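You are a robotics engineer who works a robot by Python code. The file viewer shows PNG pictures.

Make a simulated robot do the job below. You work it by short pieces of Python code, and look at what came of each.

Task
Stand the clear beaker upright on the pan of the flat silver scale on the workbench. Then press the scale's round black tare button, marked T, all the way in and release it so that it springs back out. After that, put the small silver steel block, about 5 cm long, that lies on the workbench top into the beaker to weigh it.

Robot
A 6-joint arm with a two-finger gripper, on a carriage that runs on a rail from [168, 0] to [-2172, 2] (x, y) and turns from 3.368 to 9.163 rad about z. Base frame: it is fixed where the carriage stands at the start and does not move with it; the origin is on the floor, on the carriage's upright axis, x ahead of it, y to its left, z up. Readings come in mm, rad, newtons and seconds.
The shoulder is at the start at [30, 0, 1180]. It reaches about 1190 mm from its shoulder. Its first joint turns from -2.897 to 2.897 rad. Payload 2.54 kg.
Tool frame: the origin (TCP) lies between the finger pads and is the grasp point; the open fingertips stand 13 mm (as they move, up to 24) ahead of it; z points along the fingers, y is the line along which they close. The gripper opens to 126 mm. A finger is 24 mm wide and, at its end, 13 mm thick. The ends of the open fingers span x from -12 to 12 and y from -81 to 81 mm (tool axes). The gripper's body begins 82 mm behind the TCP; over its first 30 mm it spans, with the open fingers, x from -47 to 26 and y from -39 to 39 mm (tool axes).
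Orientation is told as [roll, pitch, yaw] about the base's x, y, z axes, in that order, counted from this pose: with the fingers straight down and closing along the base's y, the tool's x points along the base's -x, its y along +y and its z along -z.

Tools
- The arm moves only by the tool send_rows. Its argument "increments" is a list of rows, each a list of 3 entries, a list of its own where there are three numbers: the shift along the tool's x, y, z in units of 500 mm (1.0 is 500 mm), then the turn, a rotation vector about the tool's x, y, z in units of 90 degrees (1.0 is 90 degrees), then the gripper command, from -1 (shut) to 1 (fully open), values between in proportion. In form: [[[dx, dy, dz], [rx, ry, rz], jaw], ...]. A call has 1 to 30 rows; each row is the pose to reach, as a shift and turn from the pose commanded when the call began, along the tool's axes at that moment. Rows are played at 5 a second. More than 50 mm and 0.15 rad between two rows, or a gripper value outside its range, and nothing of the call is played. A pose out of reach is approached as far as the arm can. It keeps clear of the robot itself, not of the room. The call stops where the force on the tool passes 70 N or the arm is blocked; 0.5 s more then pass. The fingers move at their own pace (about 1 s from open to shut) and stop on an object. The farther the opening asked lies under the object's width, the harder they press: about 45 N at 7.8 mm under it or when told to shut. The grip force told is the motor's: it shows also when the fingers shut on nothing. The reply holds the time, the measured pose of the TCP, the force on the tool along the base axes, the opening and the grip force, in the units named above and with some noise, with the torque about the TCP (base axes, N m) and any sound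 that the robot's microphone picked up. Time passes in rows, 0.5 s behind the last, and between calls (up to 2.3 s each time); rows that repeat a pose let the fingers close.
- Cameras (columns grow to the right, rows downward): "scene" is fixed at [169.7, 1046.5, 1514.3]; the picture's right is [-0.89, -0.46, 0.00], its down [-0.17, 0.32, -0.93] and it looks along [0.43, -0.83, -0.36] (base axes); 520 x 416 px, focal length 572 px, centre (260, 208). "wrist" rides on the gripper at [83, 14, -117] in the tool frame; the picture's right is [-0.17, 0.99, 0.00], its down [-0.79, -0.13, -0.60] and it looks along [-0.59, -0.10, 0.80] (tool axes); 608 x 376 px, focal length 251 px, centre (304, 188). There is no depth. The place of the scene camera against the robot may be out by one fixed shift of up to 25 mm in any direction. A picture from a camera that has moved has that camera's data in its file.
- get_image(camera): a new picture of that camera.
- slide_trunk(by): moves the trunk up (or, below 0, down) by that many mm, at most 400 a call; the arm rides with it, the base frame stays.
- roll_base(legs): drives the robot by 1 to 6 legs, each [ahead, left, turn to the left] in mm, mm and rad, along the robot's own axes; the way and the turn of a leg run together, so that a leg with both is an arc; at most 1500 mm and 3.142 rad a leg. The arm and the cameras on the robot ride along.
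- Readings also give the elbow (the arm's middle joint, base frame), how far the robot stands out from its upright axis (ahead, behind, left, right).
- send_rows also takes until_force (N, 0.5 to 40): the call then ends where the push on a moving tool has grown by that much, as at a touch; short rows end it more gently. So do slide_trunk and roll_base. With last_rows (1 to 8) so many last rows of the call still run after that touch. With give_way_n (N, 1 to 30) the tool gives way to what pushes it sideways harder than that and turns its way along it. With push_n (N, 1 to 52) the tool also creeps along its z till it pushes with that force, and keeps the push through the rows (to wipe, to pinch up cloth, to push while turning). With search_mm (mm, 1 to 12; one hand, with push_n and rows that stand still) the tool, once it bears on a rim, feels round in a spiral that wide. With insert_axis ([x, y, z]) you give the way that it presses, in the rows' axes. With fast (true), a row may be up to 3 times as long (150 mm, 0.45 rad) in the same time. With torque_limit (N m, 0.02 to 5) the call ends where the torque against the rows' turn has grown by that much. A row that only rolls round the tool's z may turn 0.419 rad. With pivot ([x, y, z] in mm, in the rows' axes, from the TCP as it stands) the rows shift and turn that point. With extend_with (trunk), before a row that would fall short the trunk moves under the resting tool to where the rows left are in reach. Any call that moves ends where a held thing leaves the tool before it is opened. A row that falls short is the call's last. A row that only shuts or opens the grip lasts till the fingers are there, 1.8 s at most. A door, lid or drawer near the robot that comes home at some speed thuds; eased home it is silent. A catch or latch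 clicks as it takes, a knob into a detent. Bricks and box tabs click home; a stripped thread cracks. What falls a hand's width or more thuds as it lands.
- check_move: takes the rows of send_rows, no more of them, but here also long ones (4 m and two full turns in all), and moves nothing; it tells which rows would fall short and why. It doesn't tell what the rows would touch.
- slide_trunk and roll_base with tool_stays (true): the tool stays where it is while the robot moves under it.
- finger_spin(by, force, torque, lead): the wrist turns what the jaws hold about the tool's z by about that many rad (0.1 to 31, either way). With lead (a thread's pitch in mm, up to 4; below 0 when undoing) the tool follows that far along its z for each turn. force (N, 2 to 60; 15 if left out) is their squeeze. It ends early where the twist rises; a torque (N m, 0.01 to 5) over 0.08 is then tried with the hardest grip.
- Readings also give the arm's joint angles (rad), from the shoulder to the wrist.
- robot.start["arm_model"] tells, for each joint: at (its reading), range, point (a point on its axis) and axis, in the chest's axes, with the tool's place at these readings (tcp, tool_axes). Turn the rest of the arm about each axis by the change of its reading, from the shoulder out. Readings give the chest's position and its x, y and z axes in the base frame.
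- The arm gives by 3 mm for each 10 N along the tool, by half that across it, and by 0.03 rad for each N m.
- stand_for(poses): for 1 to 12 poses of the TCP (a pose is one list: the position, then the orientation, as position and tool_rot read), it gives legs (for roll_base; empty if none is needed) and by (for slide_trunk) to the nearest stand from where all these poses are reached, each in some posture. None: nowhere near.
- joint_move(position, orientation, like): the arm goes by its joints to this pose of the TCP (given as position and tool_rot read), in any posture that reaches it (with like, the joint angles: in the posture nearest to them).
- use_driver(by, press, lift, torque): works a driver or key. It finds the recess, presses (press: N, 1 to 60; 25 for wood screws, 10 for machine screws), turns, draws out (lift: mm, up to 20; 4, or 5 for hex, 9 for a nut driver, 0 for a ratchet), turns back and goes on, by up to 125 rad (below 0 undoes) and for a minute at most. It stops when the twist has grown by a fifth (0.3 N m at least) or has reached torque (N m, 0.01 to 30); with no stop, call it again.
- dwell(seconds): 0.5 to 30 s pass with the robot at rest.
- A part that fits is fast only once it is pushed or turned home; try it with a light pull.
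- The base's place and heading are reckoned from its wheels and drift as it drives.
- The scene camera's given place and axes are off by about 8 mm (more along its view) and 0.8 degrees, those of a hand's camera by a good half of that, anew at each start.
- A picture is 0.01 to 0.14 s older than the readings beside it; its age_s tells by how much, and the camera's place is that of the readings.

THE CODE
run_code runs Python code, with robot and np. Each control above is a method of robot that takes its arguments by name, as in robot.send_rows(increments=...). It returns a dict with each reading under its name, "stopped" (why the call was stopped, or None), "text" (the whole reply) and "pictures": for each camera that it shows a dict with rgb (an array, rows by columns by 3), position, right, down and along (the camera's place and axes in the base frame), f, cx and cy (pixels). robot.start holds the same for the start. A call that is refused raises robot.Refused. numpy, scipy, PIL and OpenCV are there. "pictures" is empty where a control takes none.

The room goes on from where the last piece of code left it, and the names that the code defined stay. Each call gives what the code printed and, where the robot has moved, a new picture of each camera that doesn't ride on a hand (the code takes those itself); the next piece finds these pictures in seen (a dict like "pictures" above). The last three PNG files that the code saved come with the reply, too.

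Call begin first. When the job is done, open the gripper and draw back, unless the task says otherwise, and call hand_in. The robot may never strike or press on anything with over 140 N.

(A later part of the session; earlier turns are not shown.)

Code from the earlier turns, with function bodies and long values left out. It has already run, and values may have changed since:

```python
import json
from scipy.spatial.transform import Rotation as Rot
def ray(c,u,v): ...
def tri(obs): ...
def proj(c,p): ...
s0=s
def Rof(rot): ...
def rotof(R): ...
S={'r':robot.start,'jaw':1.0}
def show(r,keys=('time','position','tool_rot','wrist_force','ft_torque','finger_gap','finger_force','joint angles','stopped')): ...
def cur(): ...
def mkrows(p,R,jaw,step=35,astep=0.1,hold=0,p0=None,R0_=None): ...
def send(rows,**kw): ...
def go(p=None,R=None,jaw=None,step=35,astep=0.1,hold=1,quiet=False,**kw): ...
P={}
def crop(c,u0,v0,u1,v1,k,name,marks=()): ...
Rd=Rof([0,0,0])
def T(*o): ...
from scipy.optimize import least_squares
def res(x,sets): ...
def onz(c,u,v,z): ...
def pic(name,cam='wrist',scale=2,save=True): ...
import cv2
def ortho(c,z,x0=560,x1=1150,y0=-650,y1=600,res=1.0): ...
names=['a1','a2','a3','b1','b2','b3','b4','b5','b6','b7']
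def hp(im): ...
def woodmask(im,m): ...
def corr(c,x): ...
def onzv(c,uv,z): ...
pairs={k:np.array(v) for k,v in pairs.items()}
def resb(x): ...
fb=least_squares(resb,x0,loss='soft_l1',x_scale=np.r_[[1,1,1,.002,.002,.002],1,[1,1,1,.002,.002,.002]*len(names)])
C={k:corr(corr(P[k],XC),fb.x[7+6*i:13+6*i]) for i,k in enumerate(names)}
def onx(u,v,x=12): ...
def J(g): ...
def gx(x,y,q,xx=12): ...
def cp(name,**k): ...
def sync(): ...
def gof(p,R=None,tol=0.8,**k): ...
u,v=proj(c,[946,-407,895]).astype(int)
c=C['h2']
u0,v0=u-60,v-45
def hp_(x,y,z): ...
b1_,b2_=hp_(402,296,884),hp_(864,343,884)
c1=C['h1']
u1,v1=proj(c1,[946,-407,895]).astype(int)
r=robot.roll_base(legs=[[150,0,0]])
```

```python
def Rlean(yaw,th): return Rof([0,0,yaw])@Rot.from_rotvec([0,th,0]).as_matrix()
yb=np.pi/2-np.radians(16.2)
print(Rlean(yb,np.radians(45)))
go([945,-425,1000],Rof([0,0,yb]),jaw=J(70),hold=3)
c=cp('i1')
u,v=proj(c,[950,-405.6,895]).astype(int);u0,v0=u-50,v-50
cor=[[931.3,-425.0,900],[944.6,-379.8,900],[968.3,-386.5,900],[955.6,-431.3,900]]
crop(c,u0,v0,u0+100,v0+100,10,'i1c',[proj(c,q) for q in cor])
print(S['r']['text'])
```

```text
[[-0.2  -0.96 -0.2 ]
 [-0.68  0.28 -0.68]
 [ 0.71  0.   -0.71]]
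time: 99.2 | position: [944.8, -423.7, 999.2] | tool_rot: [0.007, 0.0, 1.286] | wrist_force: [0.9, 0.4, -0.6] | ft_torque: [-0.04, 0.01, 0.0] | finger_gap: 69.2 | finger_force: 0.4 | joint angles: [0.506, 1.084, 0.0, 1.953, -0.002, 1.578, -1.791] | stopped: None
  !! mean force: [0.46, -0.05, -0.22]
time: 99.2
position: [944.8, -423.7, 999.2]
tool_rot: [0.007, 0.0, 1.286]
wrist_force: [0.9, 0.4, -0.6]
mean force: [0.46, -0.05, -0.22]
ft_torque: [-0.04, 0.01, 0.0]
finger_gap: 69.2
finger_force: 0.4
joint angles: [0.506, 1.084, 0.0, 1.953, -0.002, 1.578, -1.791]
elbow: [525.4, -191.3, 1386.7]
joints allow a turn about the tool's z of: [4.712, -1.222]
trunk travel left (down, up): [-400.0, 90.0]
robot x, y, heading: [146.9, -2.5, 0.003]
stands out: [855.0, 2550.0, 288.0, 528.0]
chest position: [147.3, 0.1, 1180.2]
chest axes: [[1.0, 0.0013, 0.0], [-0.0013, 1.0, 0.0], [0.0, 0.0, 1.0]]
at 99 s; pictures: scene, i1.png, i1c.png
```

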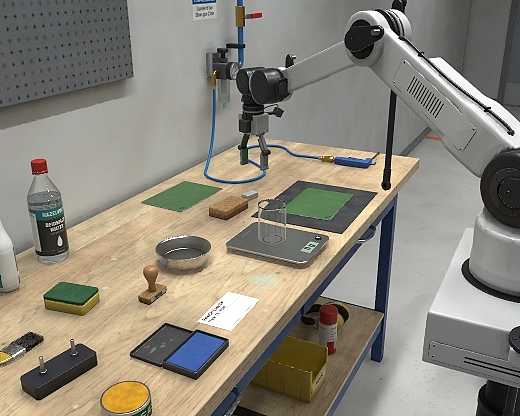

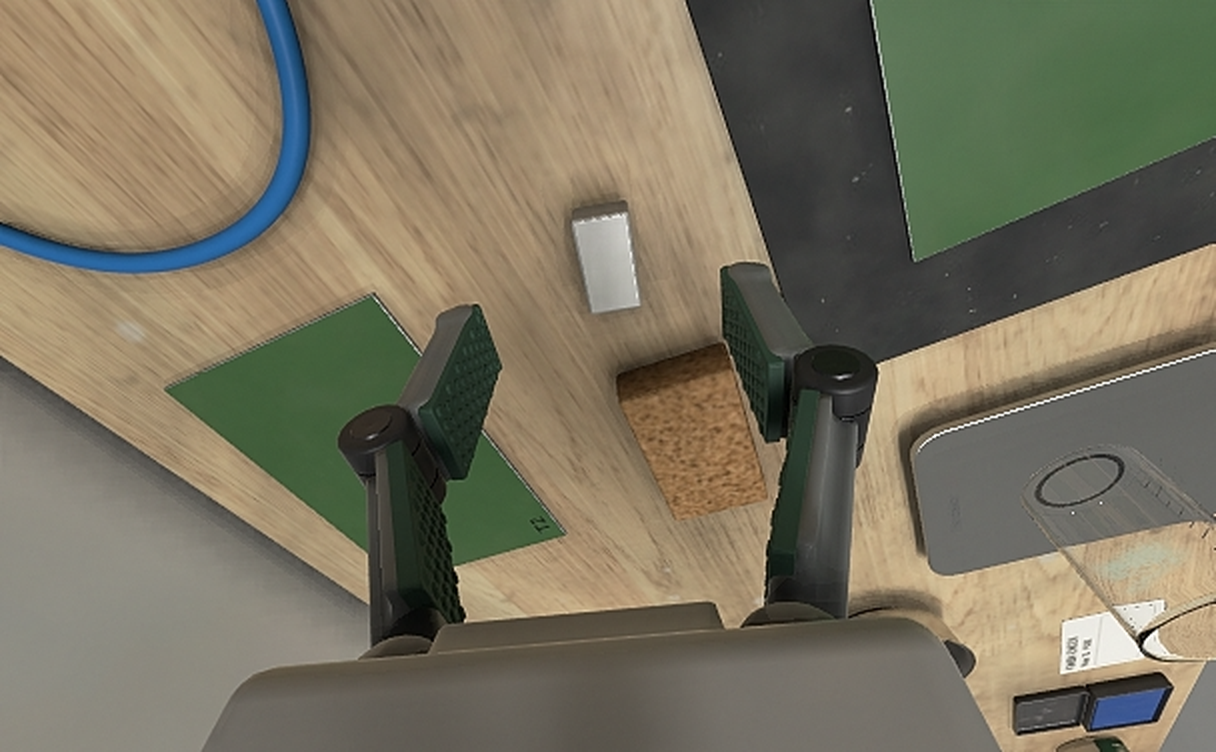

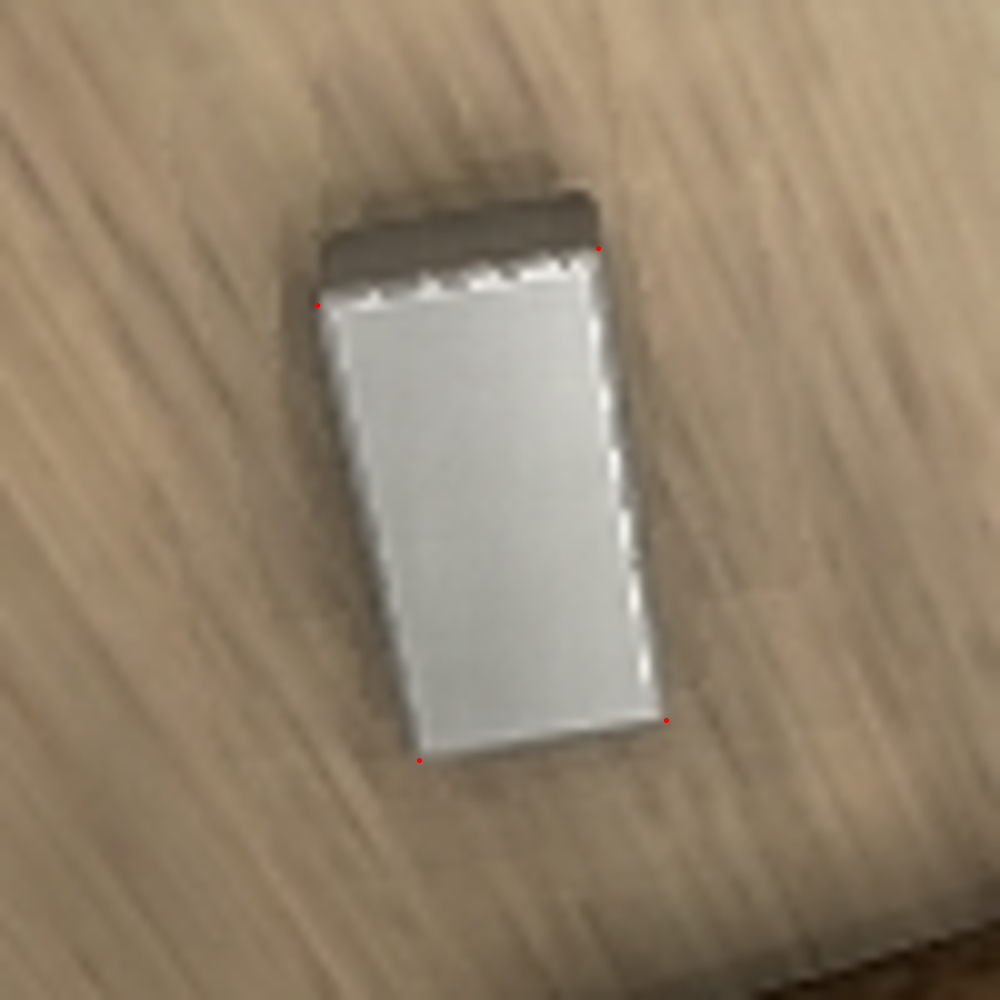

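```python
print('cork',T((C['h2'],1054,238),(C['i1'],767,497)),T((C['h2'],999,358),(C['i1'],678,520)))
# scene camera correction from known points
kp=[([640.2,-196.2,903],955,713),([950,-405.6,900],750,578),([867.3,294.7,886],356,957),(onz(C['a1'],515/2,107,884),1025,700),(onz(C['a1'],583/2,222,884),753,650),(onz(C['a1'],151/2,283/2,884),1133,577),(onz(C['a2'],692/2,253/2,884),683,875),(onz(C['a2'],851/2,64,884),693,990),(onz(C['a2'],843/2,112.5,884),593,965),(onz(C['a2'],682/2,163/2,884),778,899)]
fs=least_squares(lambda x:np.r_[np.concatenate([proj(corr(s0,x),p)-np.array([u,v])/3 for p,u,v in kp]),x/[20,20,20,.014,.014,.014]],np.zeros(6));XS=fs.x;print(XS,np.abs(fs.fun).max())
SC=corr(s0,XS)
obs=[([525.4,-191.3,1386.7],0.506,386,186),([434.1,-129,1520.2],0.471,424,142),([433.5,-188.9,1221.3],0.438,415,256),([416.8,136.7,1359.8],-0.339,362,257),([343.6,-61.2,1490.2],0.194,449,170),([370.2,128.1,1442.9],-0.358,392,220)]
def rod(e,j,x): return np.array(e)+x[0]*np.array([np.cos(j),-np.sin(j),0])+x[1]*np.array([np.sin(j),np.cos(j),0])+[0,0,x[2]]
fr=least_squares(lambda x:np.concatenate([proj(SC,rod(e,j,x))-[u,v] for e,j,u,v in obs]),[0,0,-400]);print(fr.x,fr.fun)
BC=np.array([950,-405.6,892.]);L=np.array([np.cos(yb),np.sin(yb),0])
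Rp=Rlean(yb,np.radians(45))
tip=np.array([0,0,20.])
pp=BC+[0,0,3]-Rp@tip;print(pp)
sync();S['R']=cur()[1]
rows=mkrows(pp+[0,0,60],Rp,0,step=50,astep=0.15)+mkrows(pp,Rp,0,step=1000,astep=10)
print(robot.check_move(increments=rows)['text'])
print(robot.stand_for(poses=[list(map(float,pp))+list(map(float,rotof(Rp))),[745,140,925]+list(map(float,rotof(Rlean(np.pi/2,np.radians(-45)))))])['text'])
```

```text
cork (array([ 926.3, -224.7,  910.3]), [0.3, 0.3]) (array([ 984.4, -230.7,  912.3]), [0.4, 0.4])
[14.88 -5.16 16.04 -0.02 -0.    0.01] 1.200071109935695
[   3.77  -69.8  -344.36] [-0.55  0.73 -1.48  1.27  0.88 -0.1   0.95 -0.24  0.96 -0.76 -1.17 -0.73]
[ 953.95 -392.02  909.14]
every row is in reach
legs: [[23.9, -0.4, 0.0]]
by: 0.0
at 99 s; pictures: scene
```

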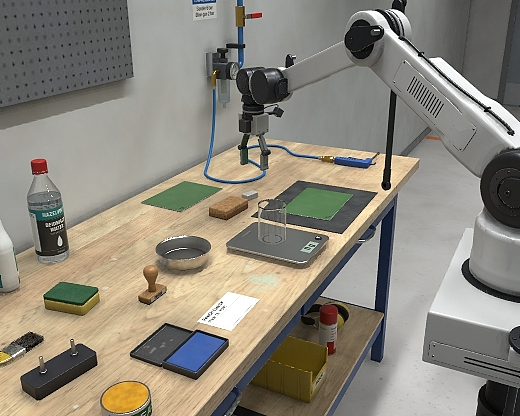

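```python
pp=np.array([953.9,-392.0,911.0])
go(pp+[0,0,70],Rp,jaw=J(50),step=20,astep=0.08,hold=2)
gof(pp+[0,0,25],Rp,step=8,hold=2,until_force=5)
c=cp('i2')
crop(c,214,90,394,270,6,'i2c',[proj(c,q) for q in cor])
s_=pic('s',cam='scene',save=False);crop(s_,150,90,330,250,6,'sc')
print(S['r']['elbow'])
```

```text
time: 101.7 | position: [954.4, -392.3, 981.3] | tool_rot: [-0.013, 0.781, 1.283] | wrist_force: [-0.3, -1.1, 0.0] | ft_torque: [-0.02, -0.02, -0.02] | finger_gap: 48.6 | finger_force: 0.2 | joint angles: [0.278, 1.133, 0.0, 2.136, -0.782, 1.566, -1.562] | stopped: None
  !! mean force: [-0.47, 0.17, 1.06]
time: 105.4 | position: [954.3, -392.5, 937.2] | tool_rot: [-0.012, 0.782, 1.281] | wrist_force: [-0.9, -0.1, 0.3] | ft_torque: [-0.03, -0.03, 0.0] | finger_gap: 49.2 | finger_force: 0.9 | joint angles: [0.276, 1.196, 0.0, 2.189, -0.782, 1.567, -1.562] | stopped: None
  !! mean force: [-0.16, 0.01, -0.51]
[575.4, -112.5, 1345.4]
at 105 s; pictures: scene, i2.png, i2c.png, sc.png
```

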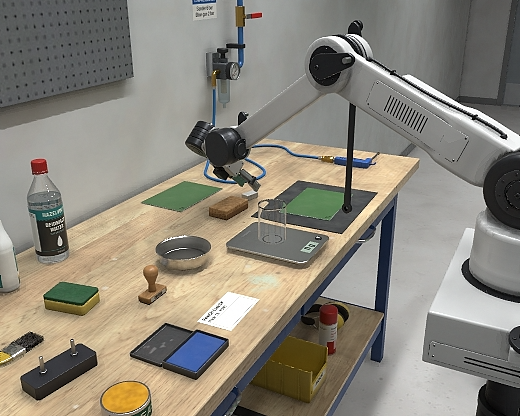

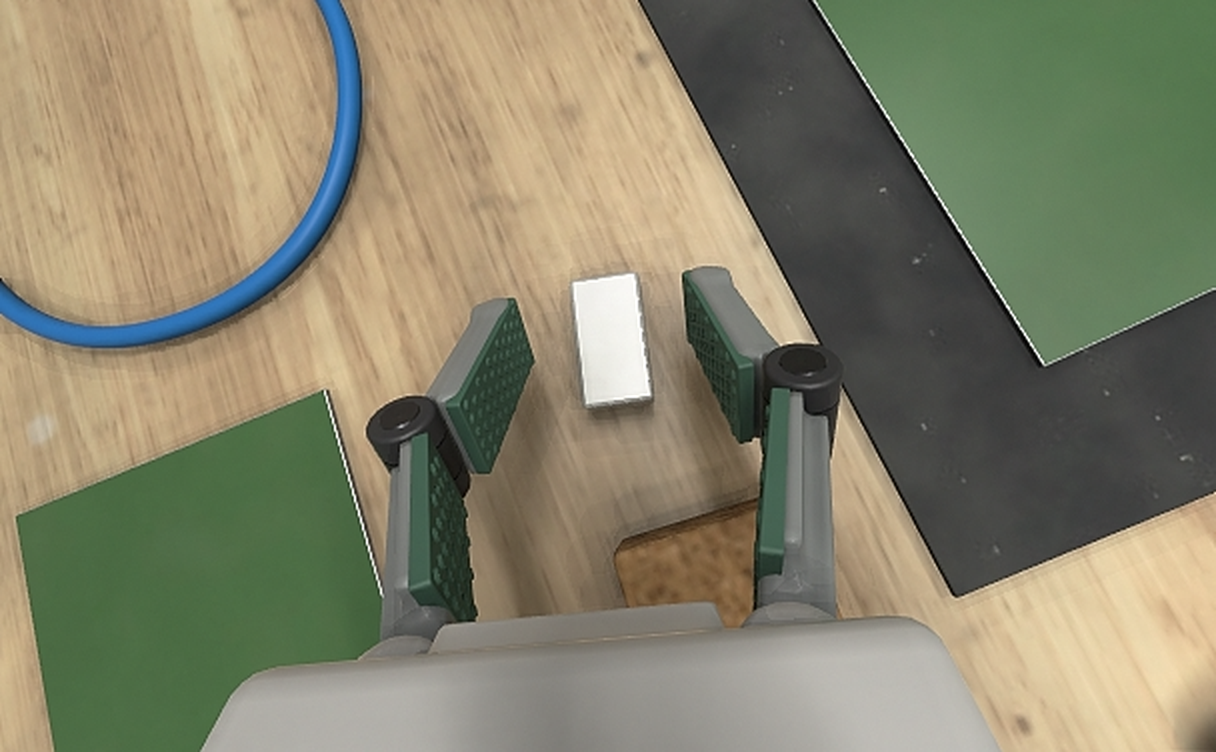

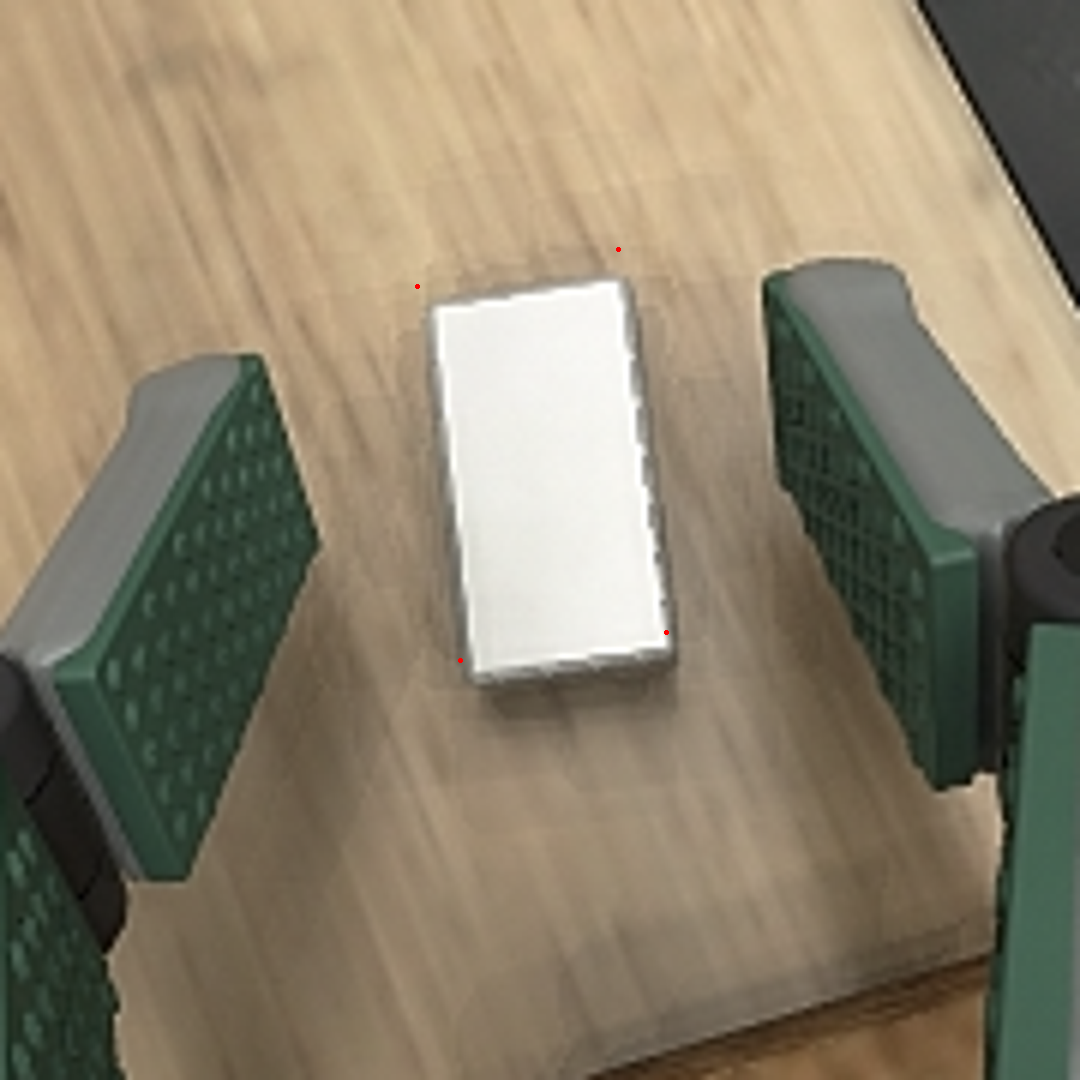

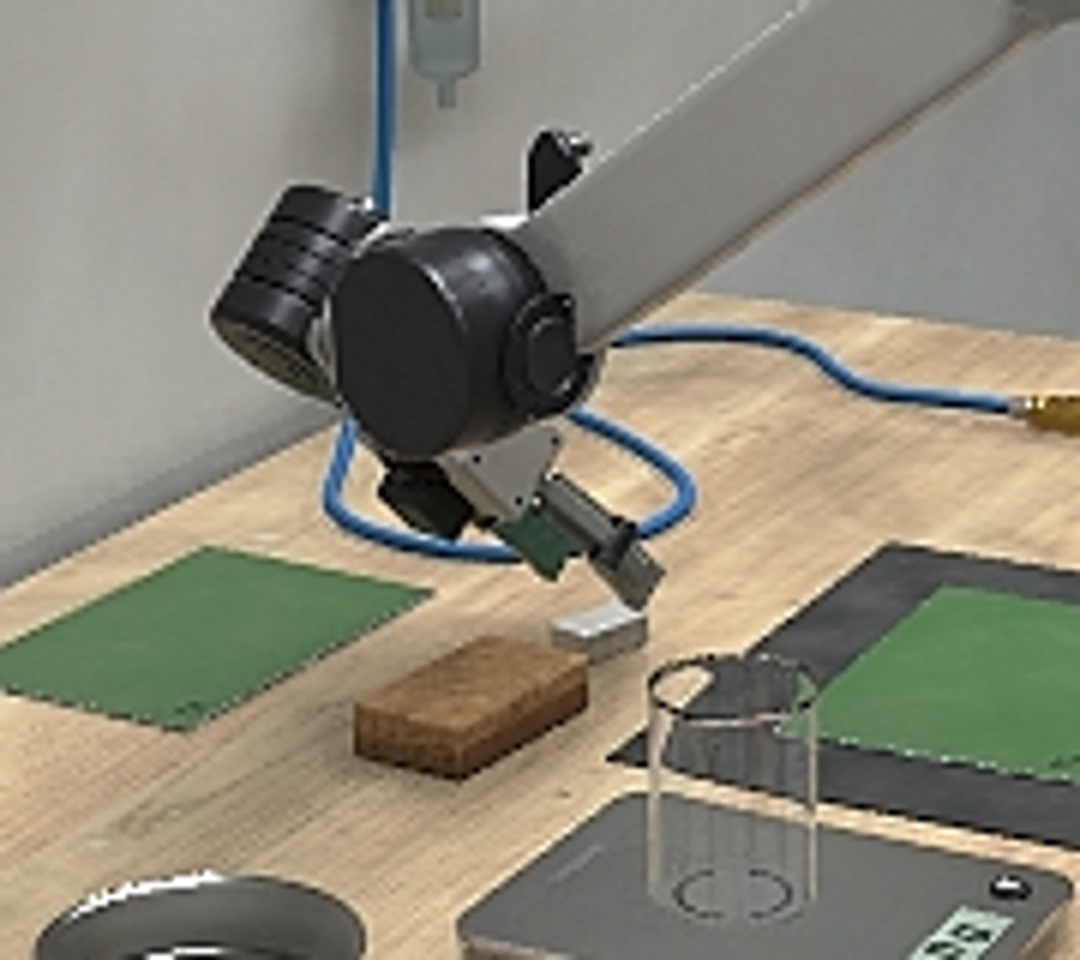

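```python
def matchviews(nm,cams,z,box):
    x0,x1,y0,y1=box
    O={k:ortho(cams[k],z,x0,x1,y0,y1) for k in nm};G={k:hp(O[k][0]) for k in nm}
    def wm(im,m):
        h=cv2.cvtColor(cv2.GaussianBlur(im,(0,0),1),cv2.COLOR_RGB2HSV)
        ok=((h[...,2]>110)&(h[...,1]<125)&(h[...,1]>25)&(h[...,0]<30)&(m>0)).astype(np.uint8)
        return cv2.erode(ok,np.ones((45,45),np.uint8))
    W={k:wm(*O[k]) for k in nm};out={}
    for i,a in enumerate(nm):
      for b in nm[i+1:]:
        for ix in range(35,x1-x0-35,20):
          for iy in range(35,y1-y0-35,20):
            if W[a][ix,iy] and W[b][ix,iy]:
                cc=cv2.matchTemplate(G[b][ix-30:ix+31,iy-30:iy+31],G[a][ix-20:ix+21,iy-20:iy+21],cv2.TM_CCOEFF_NORMED);_,mx,_,(jx,jy)=cv2.minMaxLoc(cc)
                if mx>0.8 and 0<jx<20 and 0<jy<20:
                    dy=jx-10+0.5*(cc[jy,jx-1]-cc[jy,jx+1])/(cc[jy,jx-1]-2*mx+cc[jy,jx+1]);dx=jy-10+0.5*(cc[jy-1,jx]-cc[jy+1,jx])/(cc[jy-1,jx]-2*mx+cc[jy+1,jx])
                    q=np.array([x0+ix,y0+iy,z]);out.setdefault((a,b),[]).append(np.r_[proj(cams[a],q),proj(cams[b],q+[dx,dy,0])])
    return {k:np.array(v) for k,v in out.items()}
m1=matchviews(['i1','i2'],C,884.,(860,1200,-650,-250));m2=matchviews(['a1','e4','f1','f2','f3'],C,884.,(570,900,-330,150))
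print({k:len(v) for k,v in {**m1,**m2}.items()})
pairs.update(m1);pairs.update(m2)
names=names+['i1','i2','e4','f1','f2','f3']
x0=np.r_[fb.x,np.zeros(36)]
fb2=least_squares(resb,x0,loss='soft_l1',x_scale=np.r_[[1,1,1,.002,.002,.002],1,[1,1,1,.002,.002,.002]*len(names)])
print(fb2.x[:3],fb2.x[3:6]*1000,fb2.x[6],np.median(np.abs(fb2.fun)))
cov=np.linalg.inv(fb2.jac.T@fb2.jac);print(np.sqrt(np.diag(cov))[:7]*[1,1,1,1000,1000,1000,1])
print(fb2.x[7:].reshape(-1,6)[-6:]*[1,1,1,1000,1000,1000])
```

```text
{('i1', 'i2'): 8, ('a1', 'e4'): 19, ('a1', 'f1'): 6, ('a1', 'f2'): 3, ('a1', 'f3'): 2, ('e4', 'f1'): 6, ('e4', 'f2'): 16, ('e4', 'f3'): 12, ('f1', 'f2'): 3, ('f1', 'f3'): 3, ('f2', 'f3'): 16}
[0.42 0.99 5.85] [-4.34  3.51  1.06] 879.3894329186838 0.08715463200084628
[0.46 0.82 1.12 0.8  1.03 1.09 1.2 ]
[[ 0.12  0.01  0.04 -0.07  0.38  0.02]
 [-0.13 -0.05 -0.05  0.17 -0.38  0.06]
 [-0.38 -0.51  0.14  1.67 -1.05 -0.66]
 [ 0.27  0.01 -0.2   1.08  1.46 -1.03]
 [ 0.15 -0.29  1.08 -0.22 -0.53  0.06]
 [-0.43  0.98 -0.99 -0.15  0.37 -1.31]]
at 105 s; pictures: none, as the robot has not moved
```

```python
XC=fb2.x[:6].copy();ZT=879.4
for k in list(C): C[k]=corr(P[k],XC)
for i,k in enumerate(names): C[k]=corr(C[k],fb2.x[7+6*i:13+6*i])
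ct=dict(position=np.array([83.5,14,-117.]),along=np.array([-0.5901,-0.0995,0.8011]),right=np.array([-0.1655,0.9862,0.0008]),f=250.6,cx=304.,cy=188.)
ct['down']=np.cross(ct['along'],ct['right']);ct=corr(ct,XC);print(ct['position'])
cor=[onz(C['i2'],214+x/6,90+y/6,ZT+16) for x,y in [(428,302),(628,274),(677,657),(470,686)]]
print(np.array(cor));BC=np.mean(cor,0)-[0,0,8];dL=(cor[2]+cor[3]-cor[0]-cor[1])/2;print(BC,np.linalg.norm(dL),np.arctan2(dL[1],dL[0]),yb)
pp=BC-Rp@np.array([0,0,22.]);pp[2]=906.5;print(pp)
S['R']=cur()[1]
gof(pp+[0,0,8],Rp,step=5,hold=2,until_force=4)
sync();r=go(pp,Rp,step=1.5,hold=2,until_force=3)
c=cp('i3')
crop(c,214,90,394,270,6,'i3c',[proj(c,q) for q in cor])
s_=pic('s',cam='scene',save=False);crop(s_,150,90,330,250,6,'sc')
```

```text
[  79.19   13.7  -112.91]
[[ 954.52 -432.65  895.4 ]
 [ 930.66 -425.37  895.4 ]
 [ 943.88 -380.    895.4 ]
 [ 967.86 -386.6   895.4 ]]
[ 949.23 -406.16  887.4 ] 47.60356913698694 1.2880466870355578 1.2880529879718152
[ 953.57 -391.22  906.5 ]
time: 108.4 | position: [953.6, -392.0, 913.9] | tool_rot: [-0.004, 0.788, 1.29] | wrist_force: [0.4, 0.6, -0.2] | ft_torque: [0.0, 0.01, 0.0] | finger_gap: 48.4 | finger_force: 0.0 | joint angles: [0.278, 1.236, 0.0, 2.21, -0.787, 1.571, -1.567] | stopped: None
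  !! mean force: [0.0, 0.48, 0.23]
time: 110.0 | position: [954.0, -392.4, 906.5] | tool_rot: [-0.004, 0.788, 1.29] | wrist_force: [0.1, -0.3, -0.2] | ft_torque: [-0.02, 0.0, -0.02] | finger_gap: 48.4 | finger_force: 0.4 | joint angles: [0.276, 1.248, 0.0, 2.218, -0.787, 1.571, -1.566] | stopped: None
  !! mean force: [0.01, 0.1, 0.31]
at 110 s; pictures: scene, i3.png, i3c.png, sc.png
```

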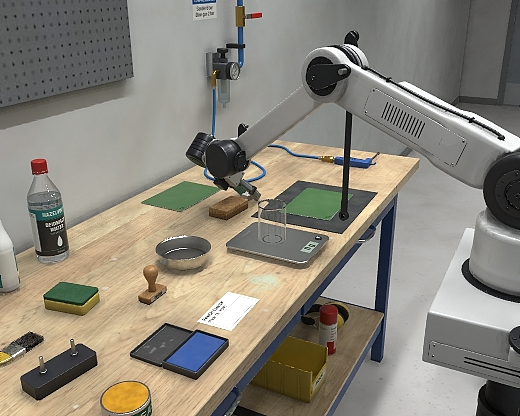

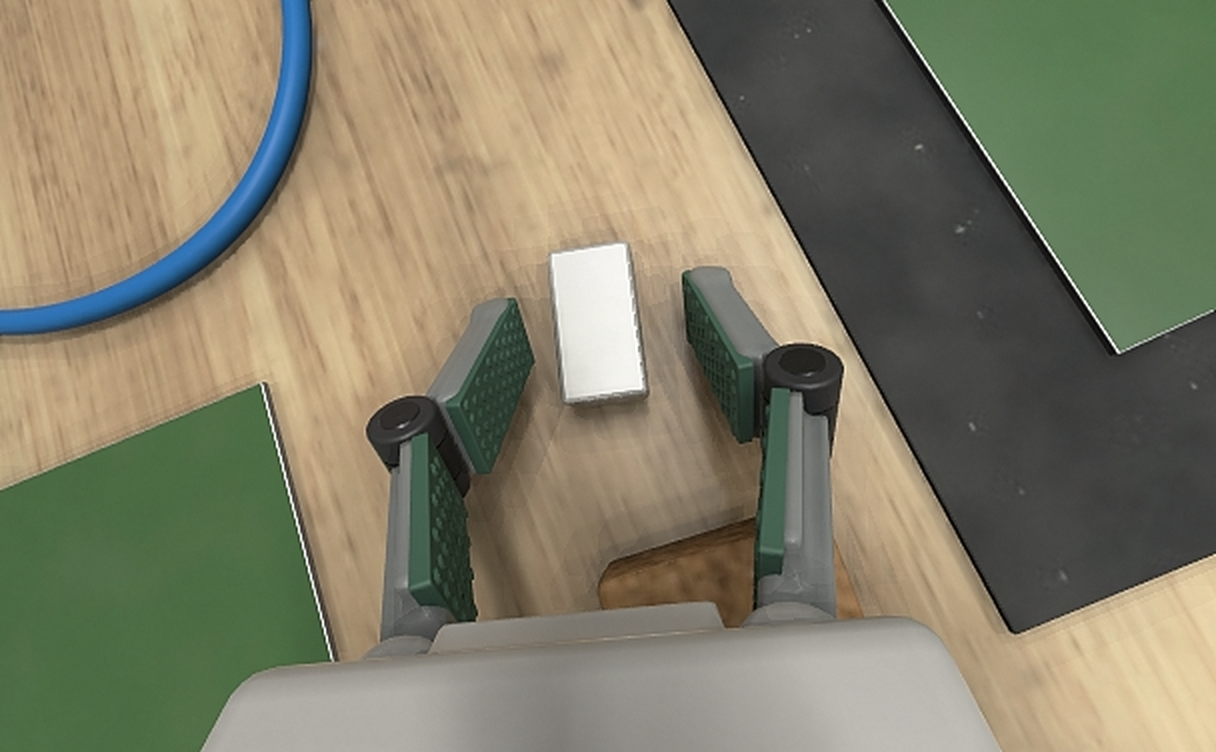

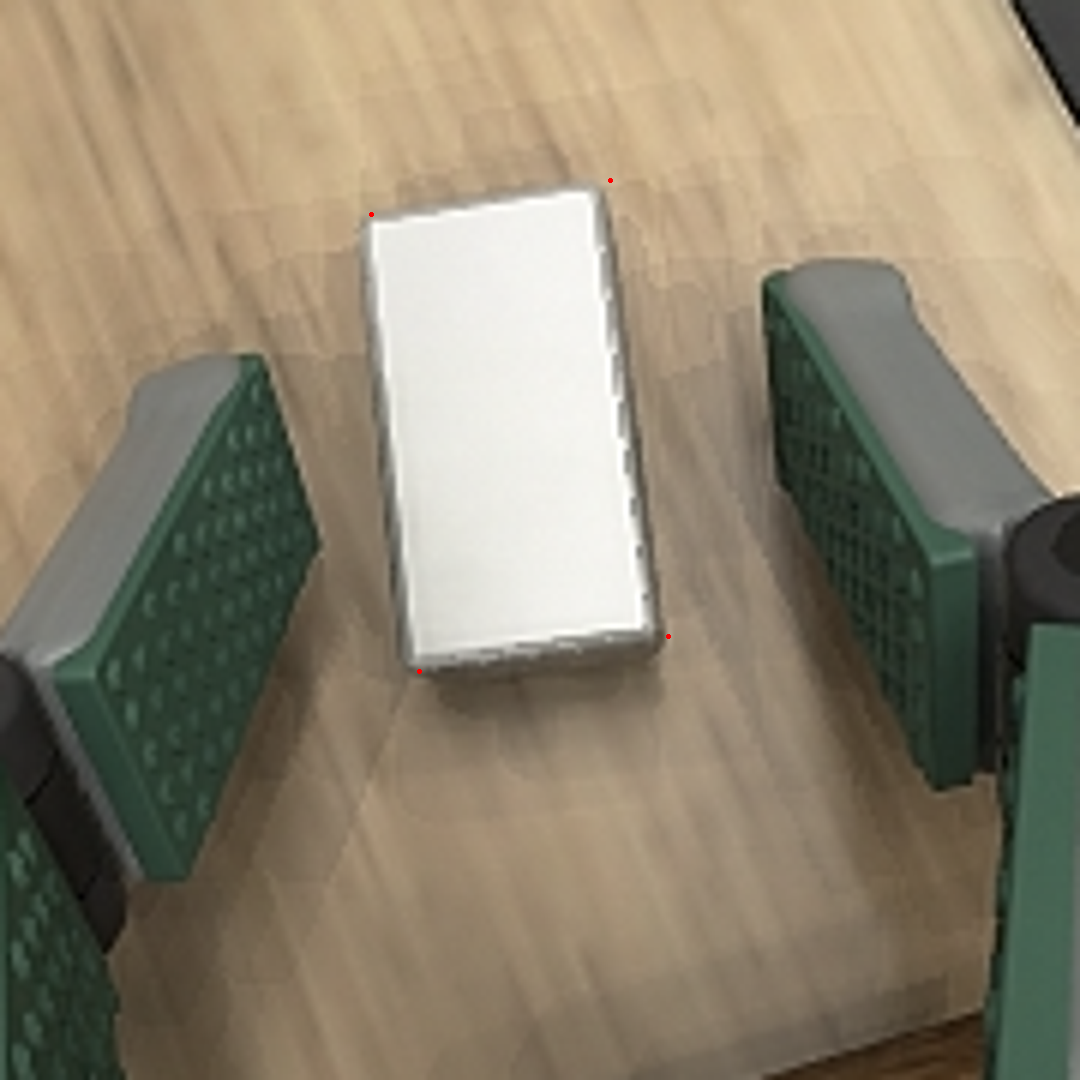

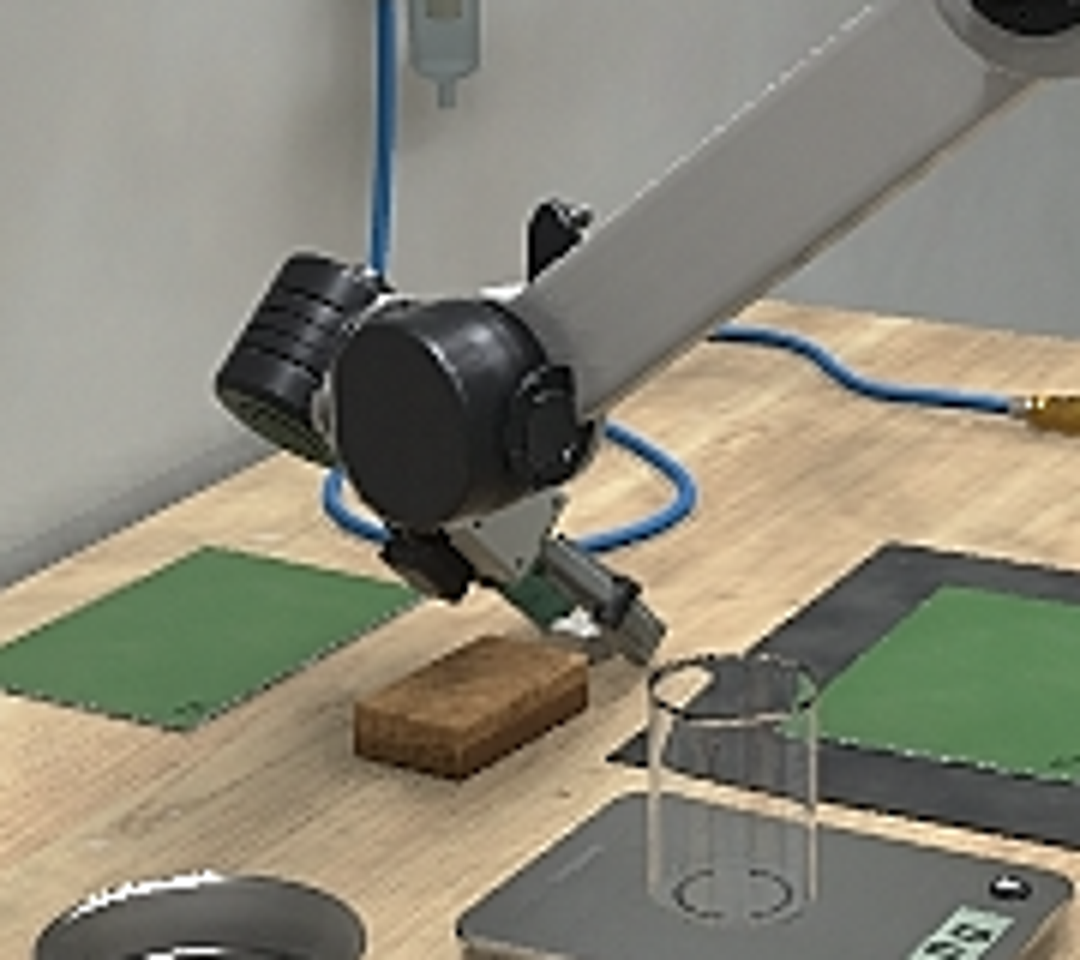

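```python
for g in (32,25,19):
    r=go(jaw=J(g),hold=4,quiet=True);print(g,r['finger_gap'],r['finger_force'],r['wrist_force'])
c=cp('i4',save=False);crop(c,214,90,394,270,6,'i4c',[proj(c,q) for q in cor])
S['grip_pose']=cur()
sync();go(S['p']+[0,0,12],step=4,hold=3)
c=cp('i5',save=False);crop(c,214,90,394,270,6,'i5c')
```

```text
32 31.1 0.1 [0.6, 0.6, -1.0]
25 25.5 8.8 [0.0, 0.4, 1.0]
19 25.2 42.2 [-0.3, 0.4, -0.2]
time: 115.9 | position: [955.6, -391.0, 918.2] | tool_rot: [-0.003, 0.789, 1.288] | wrist_force: [0.1, -0.2, -2.6] | ft_torque: [0.02, -0.03, -0.01] | finger_gap: 25.2 | finger_force: 42.3 | joint angles: [0.276, 1.23, 0.0, 2.206, -0.789, 1.573, -1.566] | stopped: None
  !! mean force: [-0.41, -0.12, -1.67]
at 116 s; pictures: scene, i4c.png, i5c.png
```

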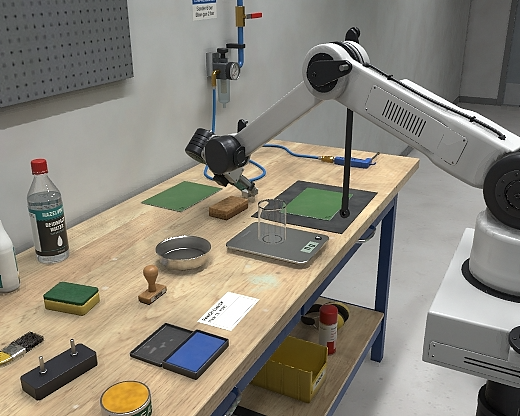

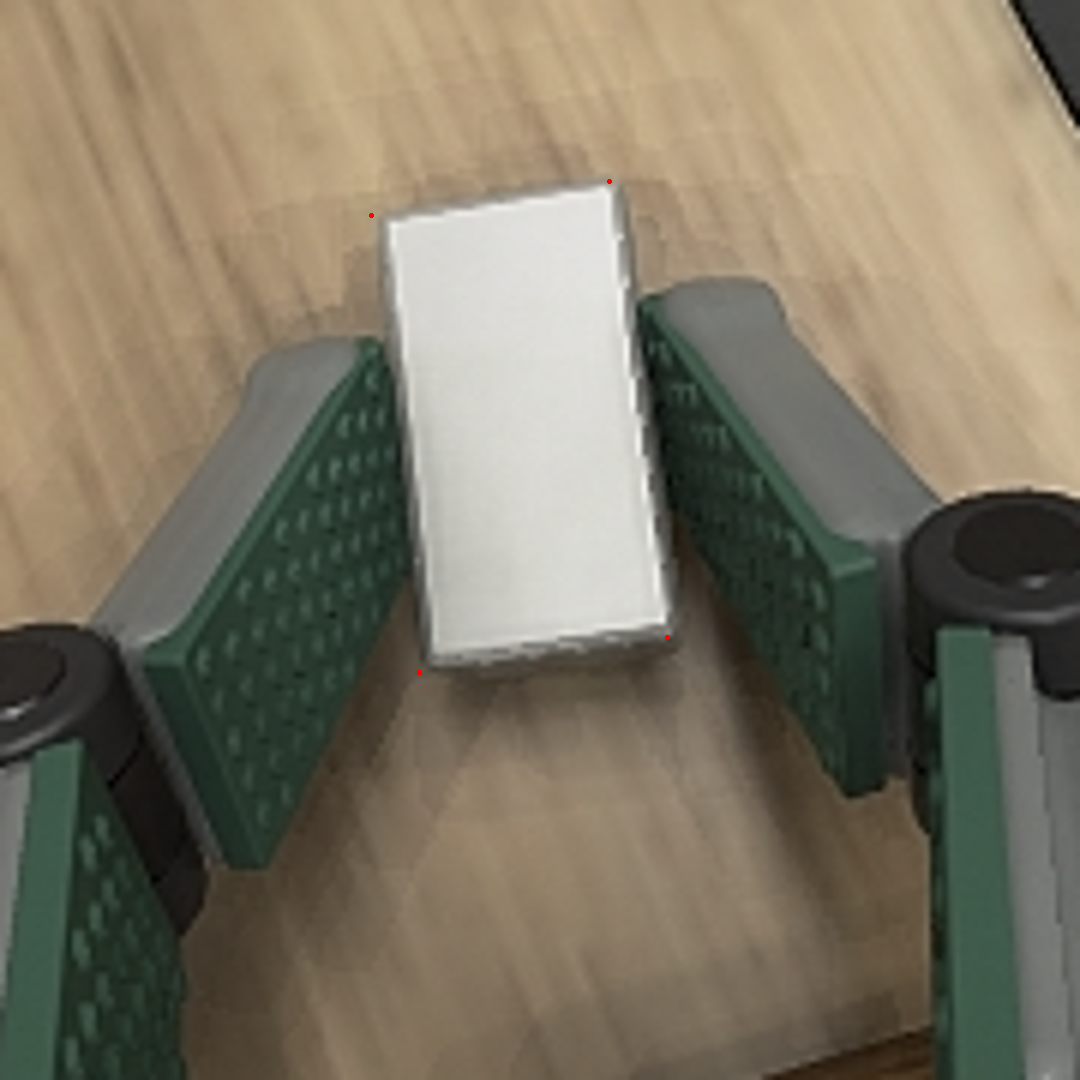

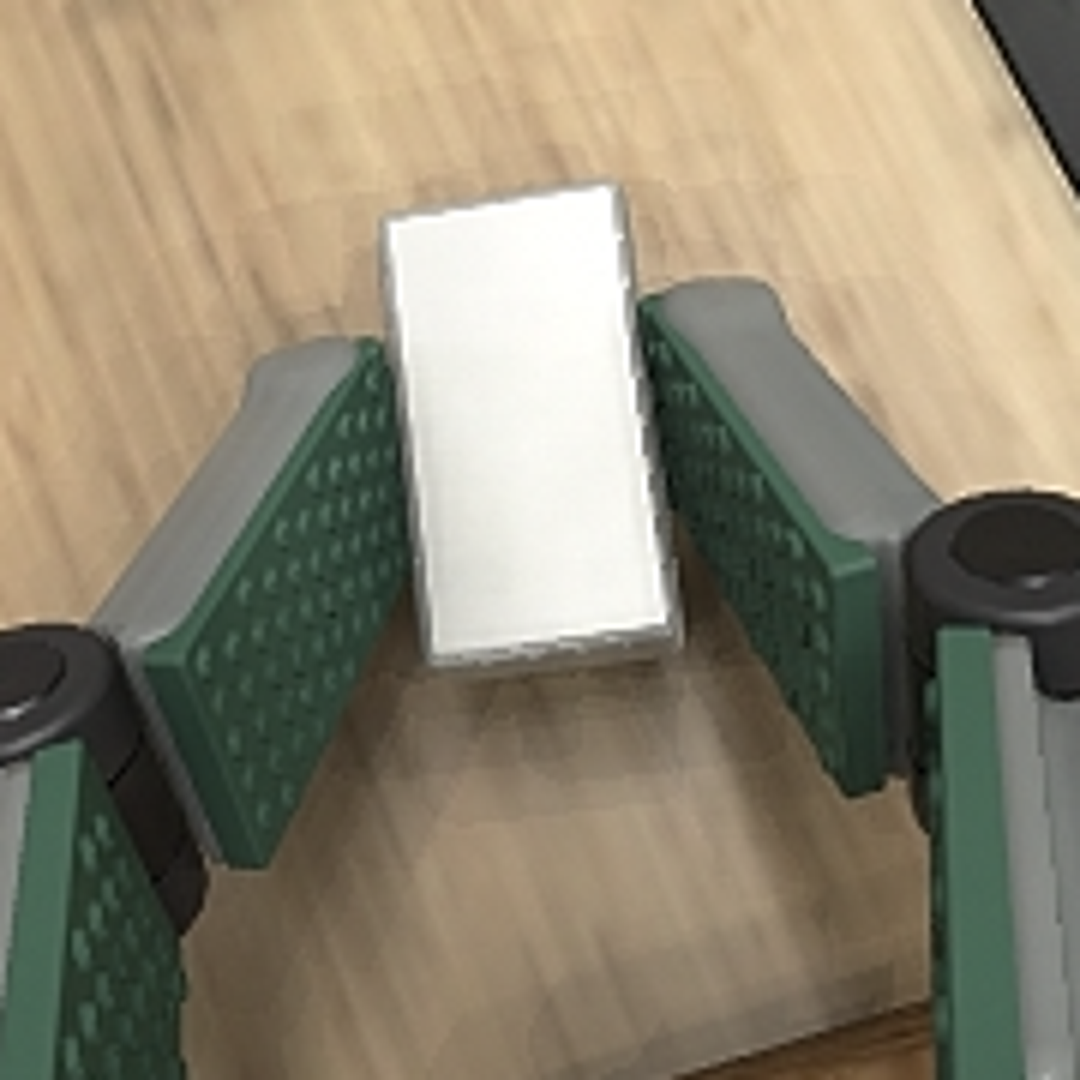

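```python
pg,Rg=S['grip_pose']
bt=Rg.T@(BC-pg);bt[1]=0;Lt=Rg.T@L;Zt=Rg.T@np.array([0,0,1.]);print(bt,Lt,Zt)
S['R']=cur()[1];sync()
go([950,-391,1050],step=20,hold=0,quiet=True)
go([930,-200,1075],Rlean(1.4,0.3),step=25,astep=0.07,hold=0,quiet=True)
go([860,80,1075],Rlean(np.pi/2,0),step=25,astep=0.07,hold=0,quiet=True)
go([755,175,1040],Rlean(np.pi/2,0),step=25,astep=0.07,hold=1)
thp=np.arctan2(Lt[2],-Lt[0]);print(np.degrees(thp))
Rq=Rlean(np.pi/2,np.radians(-45));print(Rq@Lt,Rq@Zt)
target=np.array([755,185,ZT+23.8]);pq=target-Rq@bt;print(pq)
sync();S['R']=cur()[1]
print(robot.check_move(increments=mkrows(pq+[0,0,70],Rq,0,step=50,astep=0.15)+mkrows(pq,Rq,0,step=1000,astep=10))['text'])
go(pq+[0,0,70],Rq,step=15,astep=0.06,hold=2)
c=cp('j1')
s_=pic('s',cam='scene',save=False);crop(s_,130,150,330,350,5,'sc')
```

```text
[-3.4   0.   23.82] [-0.7  -0.   -0.71] [ 0.71 -0.   -0.7 ]
time: 125.0 | position: [754.7, 175.0, 1042.4] | tool_rot: [0.004, 0.001, 1.568] | wrist_force: [0.4, 0.2, -2.0] | ft_torque: [0.03, 0.02, -0.03] | finger_gap: 25.2 | finger_force: 42.6 | joint angles: [-0.291, 0.499, 0.0, 2.365, 0.002, 1.576, -1.276] | stopped: None
-45.20624754054889
[ 0. -0.  1.] [ 0. -1. -0.]
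[755.   165.75 917.64]
every row is in reach
time: 128.3 | position: [755.2, 165.5, 987.8] | tool_rot: [-0.002, -0.783, 1.57] | wrist_force: [-0.1, -0.3, -1.2] | ft_torque: [-0.04, 0.02, -0.02] | finger_gap: 25.2 | finger_force: 42.2 | joint angles: [0.003, 0.702, 0.0, 2.669, 0.784, 1.574, -1.573] | stopped: None
  !! mean force: [-0.57, 0.12, -1.68]
at 128 s; pictures: scene, j1.png, sc.png
```

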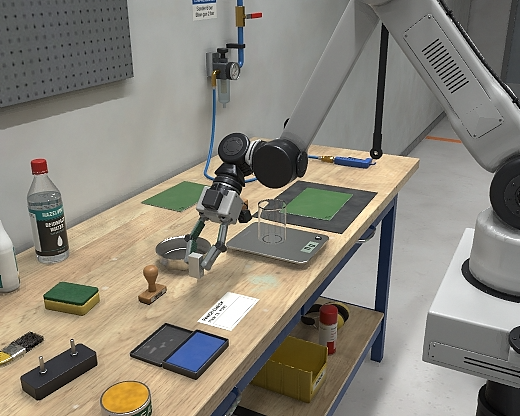

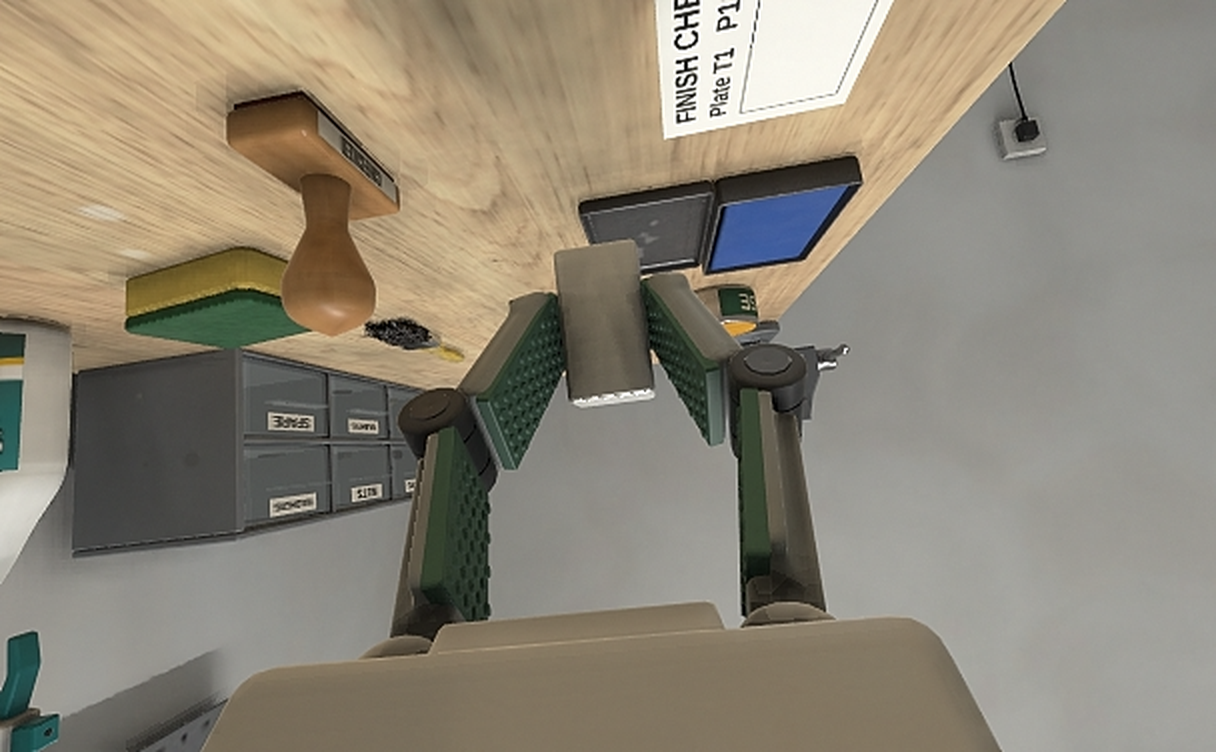

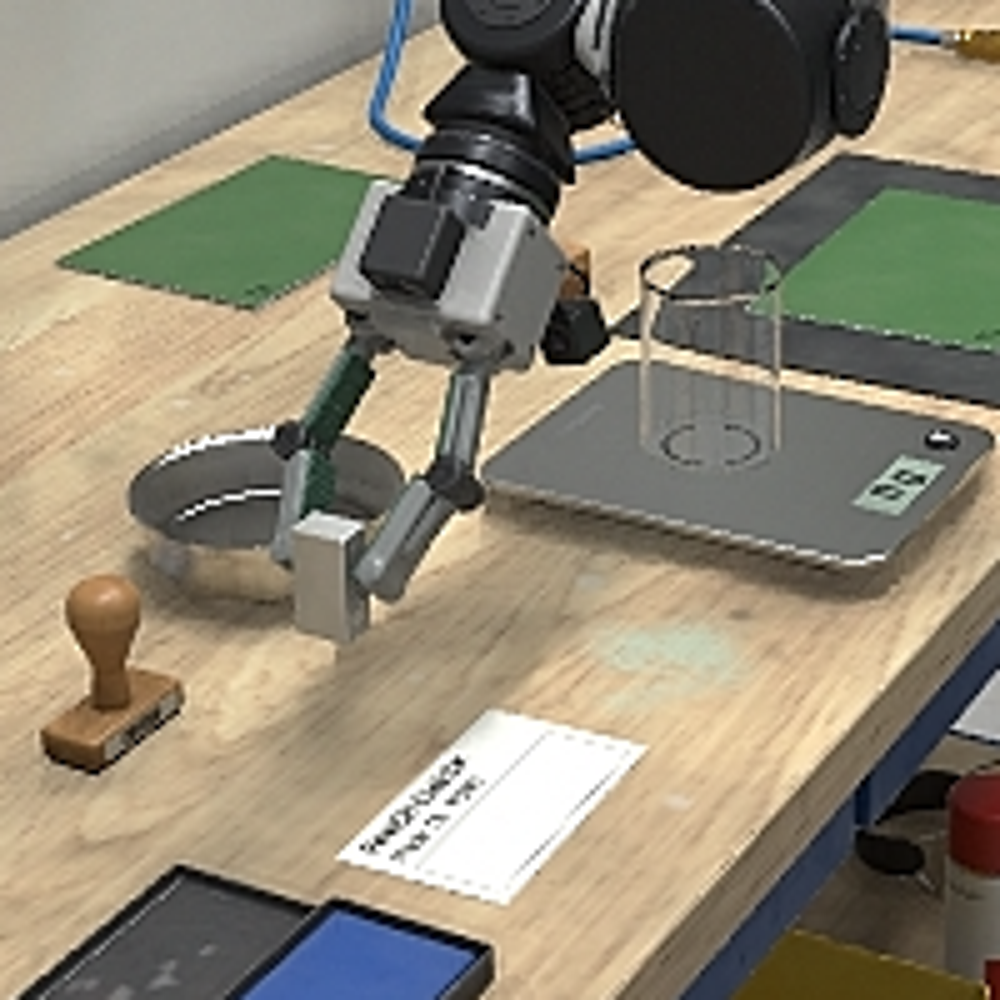

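```python
gof(pq+[0,0,8],Rq,step=5,hold=2,until_force=5)
s_=pic('s',cam='scene',save=False);crop(s_,130,150,330,350,5,'sc')
if not S['r']['stopped']:
    sync();p=S['p'].copy();p[2]=pq[2]-5
    r=go(p,step=0.8,hold=0,until_force=3.0)
    r=robot.dwell(seconds=0.6);S['r']=r;show(r)
c=cp('j2')
```

```text
time: 132.9 | position: [753.3, 166.2, 926.6] | tool_rot: [0.001, -0.781, 1.572] | wrist_force: [0.3, -0.7, -1.1] | ft_torque: [0.01, 0.01, 0.04] | finger_gap: 25.2 | finger_force: 41.8 | joint angles: [0.002, 0.834, 0.0, 2.78, 0.782, 1.573, -1.571] | stopped: None
  !! mean force: [0.01, -0.12, -1.36]
STOP/short stopped in row 13: the force on the tool changed by as much as was asked; the commanded pose now lies on the row's line, as far along as the tool got [ 0.9  -0.5   5.16]
time: 136.1
position: [754.2, 165.7, 917.8]
tool_rot: [-0.001, -0.786, 1.572]
wrist_force: [0.7, -0.5, 0.8]
ft_torque: [0.01, -0.04, 0.01]
finger_gap: 25.2
finger_force: 42.7
joint angles: [0.002, 0.855, 0.0, 2.794, 0.784, 1.573, -1.573]
elbow: [515.2, 1.7, 1476.3]
joints allow a turn about the tool's z of: [4.538, -1.396]
trunk travel left (down, up): [-400.0, 90.0]
robot x, y, heading: [146.9, -2.5, 0.003]
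stands out: [653.0, 2550.0, 288.0, 238.0]
chest position: [147.2, 0.1, 1180.2]
chest axes: [[1.0, 0.0013, 0.0], [-0.0013, 1.0, 0.0], [0.0, 0.0, 1.0]]
stopped in row 13: the force on the tool changed by as much as was asked; the commanded pose now lies on the row's line, as far along as the tool got
time: 136.7 | position: [754.2, 165.7, 917.8] | tool_rot: [-0.001, -0.786, 1.572] | wrist_force: [-0.4, -0.8, -0.3] | ft_torque: [0.02, -0.02, -0.01] | finger_gap: 25.2 | finger_force: 41.7 | joint angles: [0.002, 0.855, 0.0, 2.794, 0.784, 1.571, -1.573] | stopped: None
  !! mean force: [0.19, 0.26, 0.15]
at 137 s; pictures: scene, sc.png, j2.png
```

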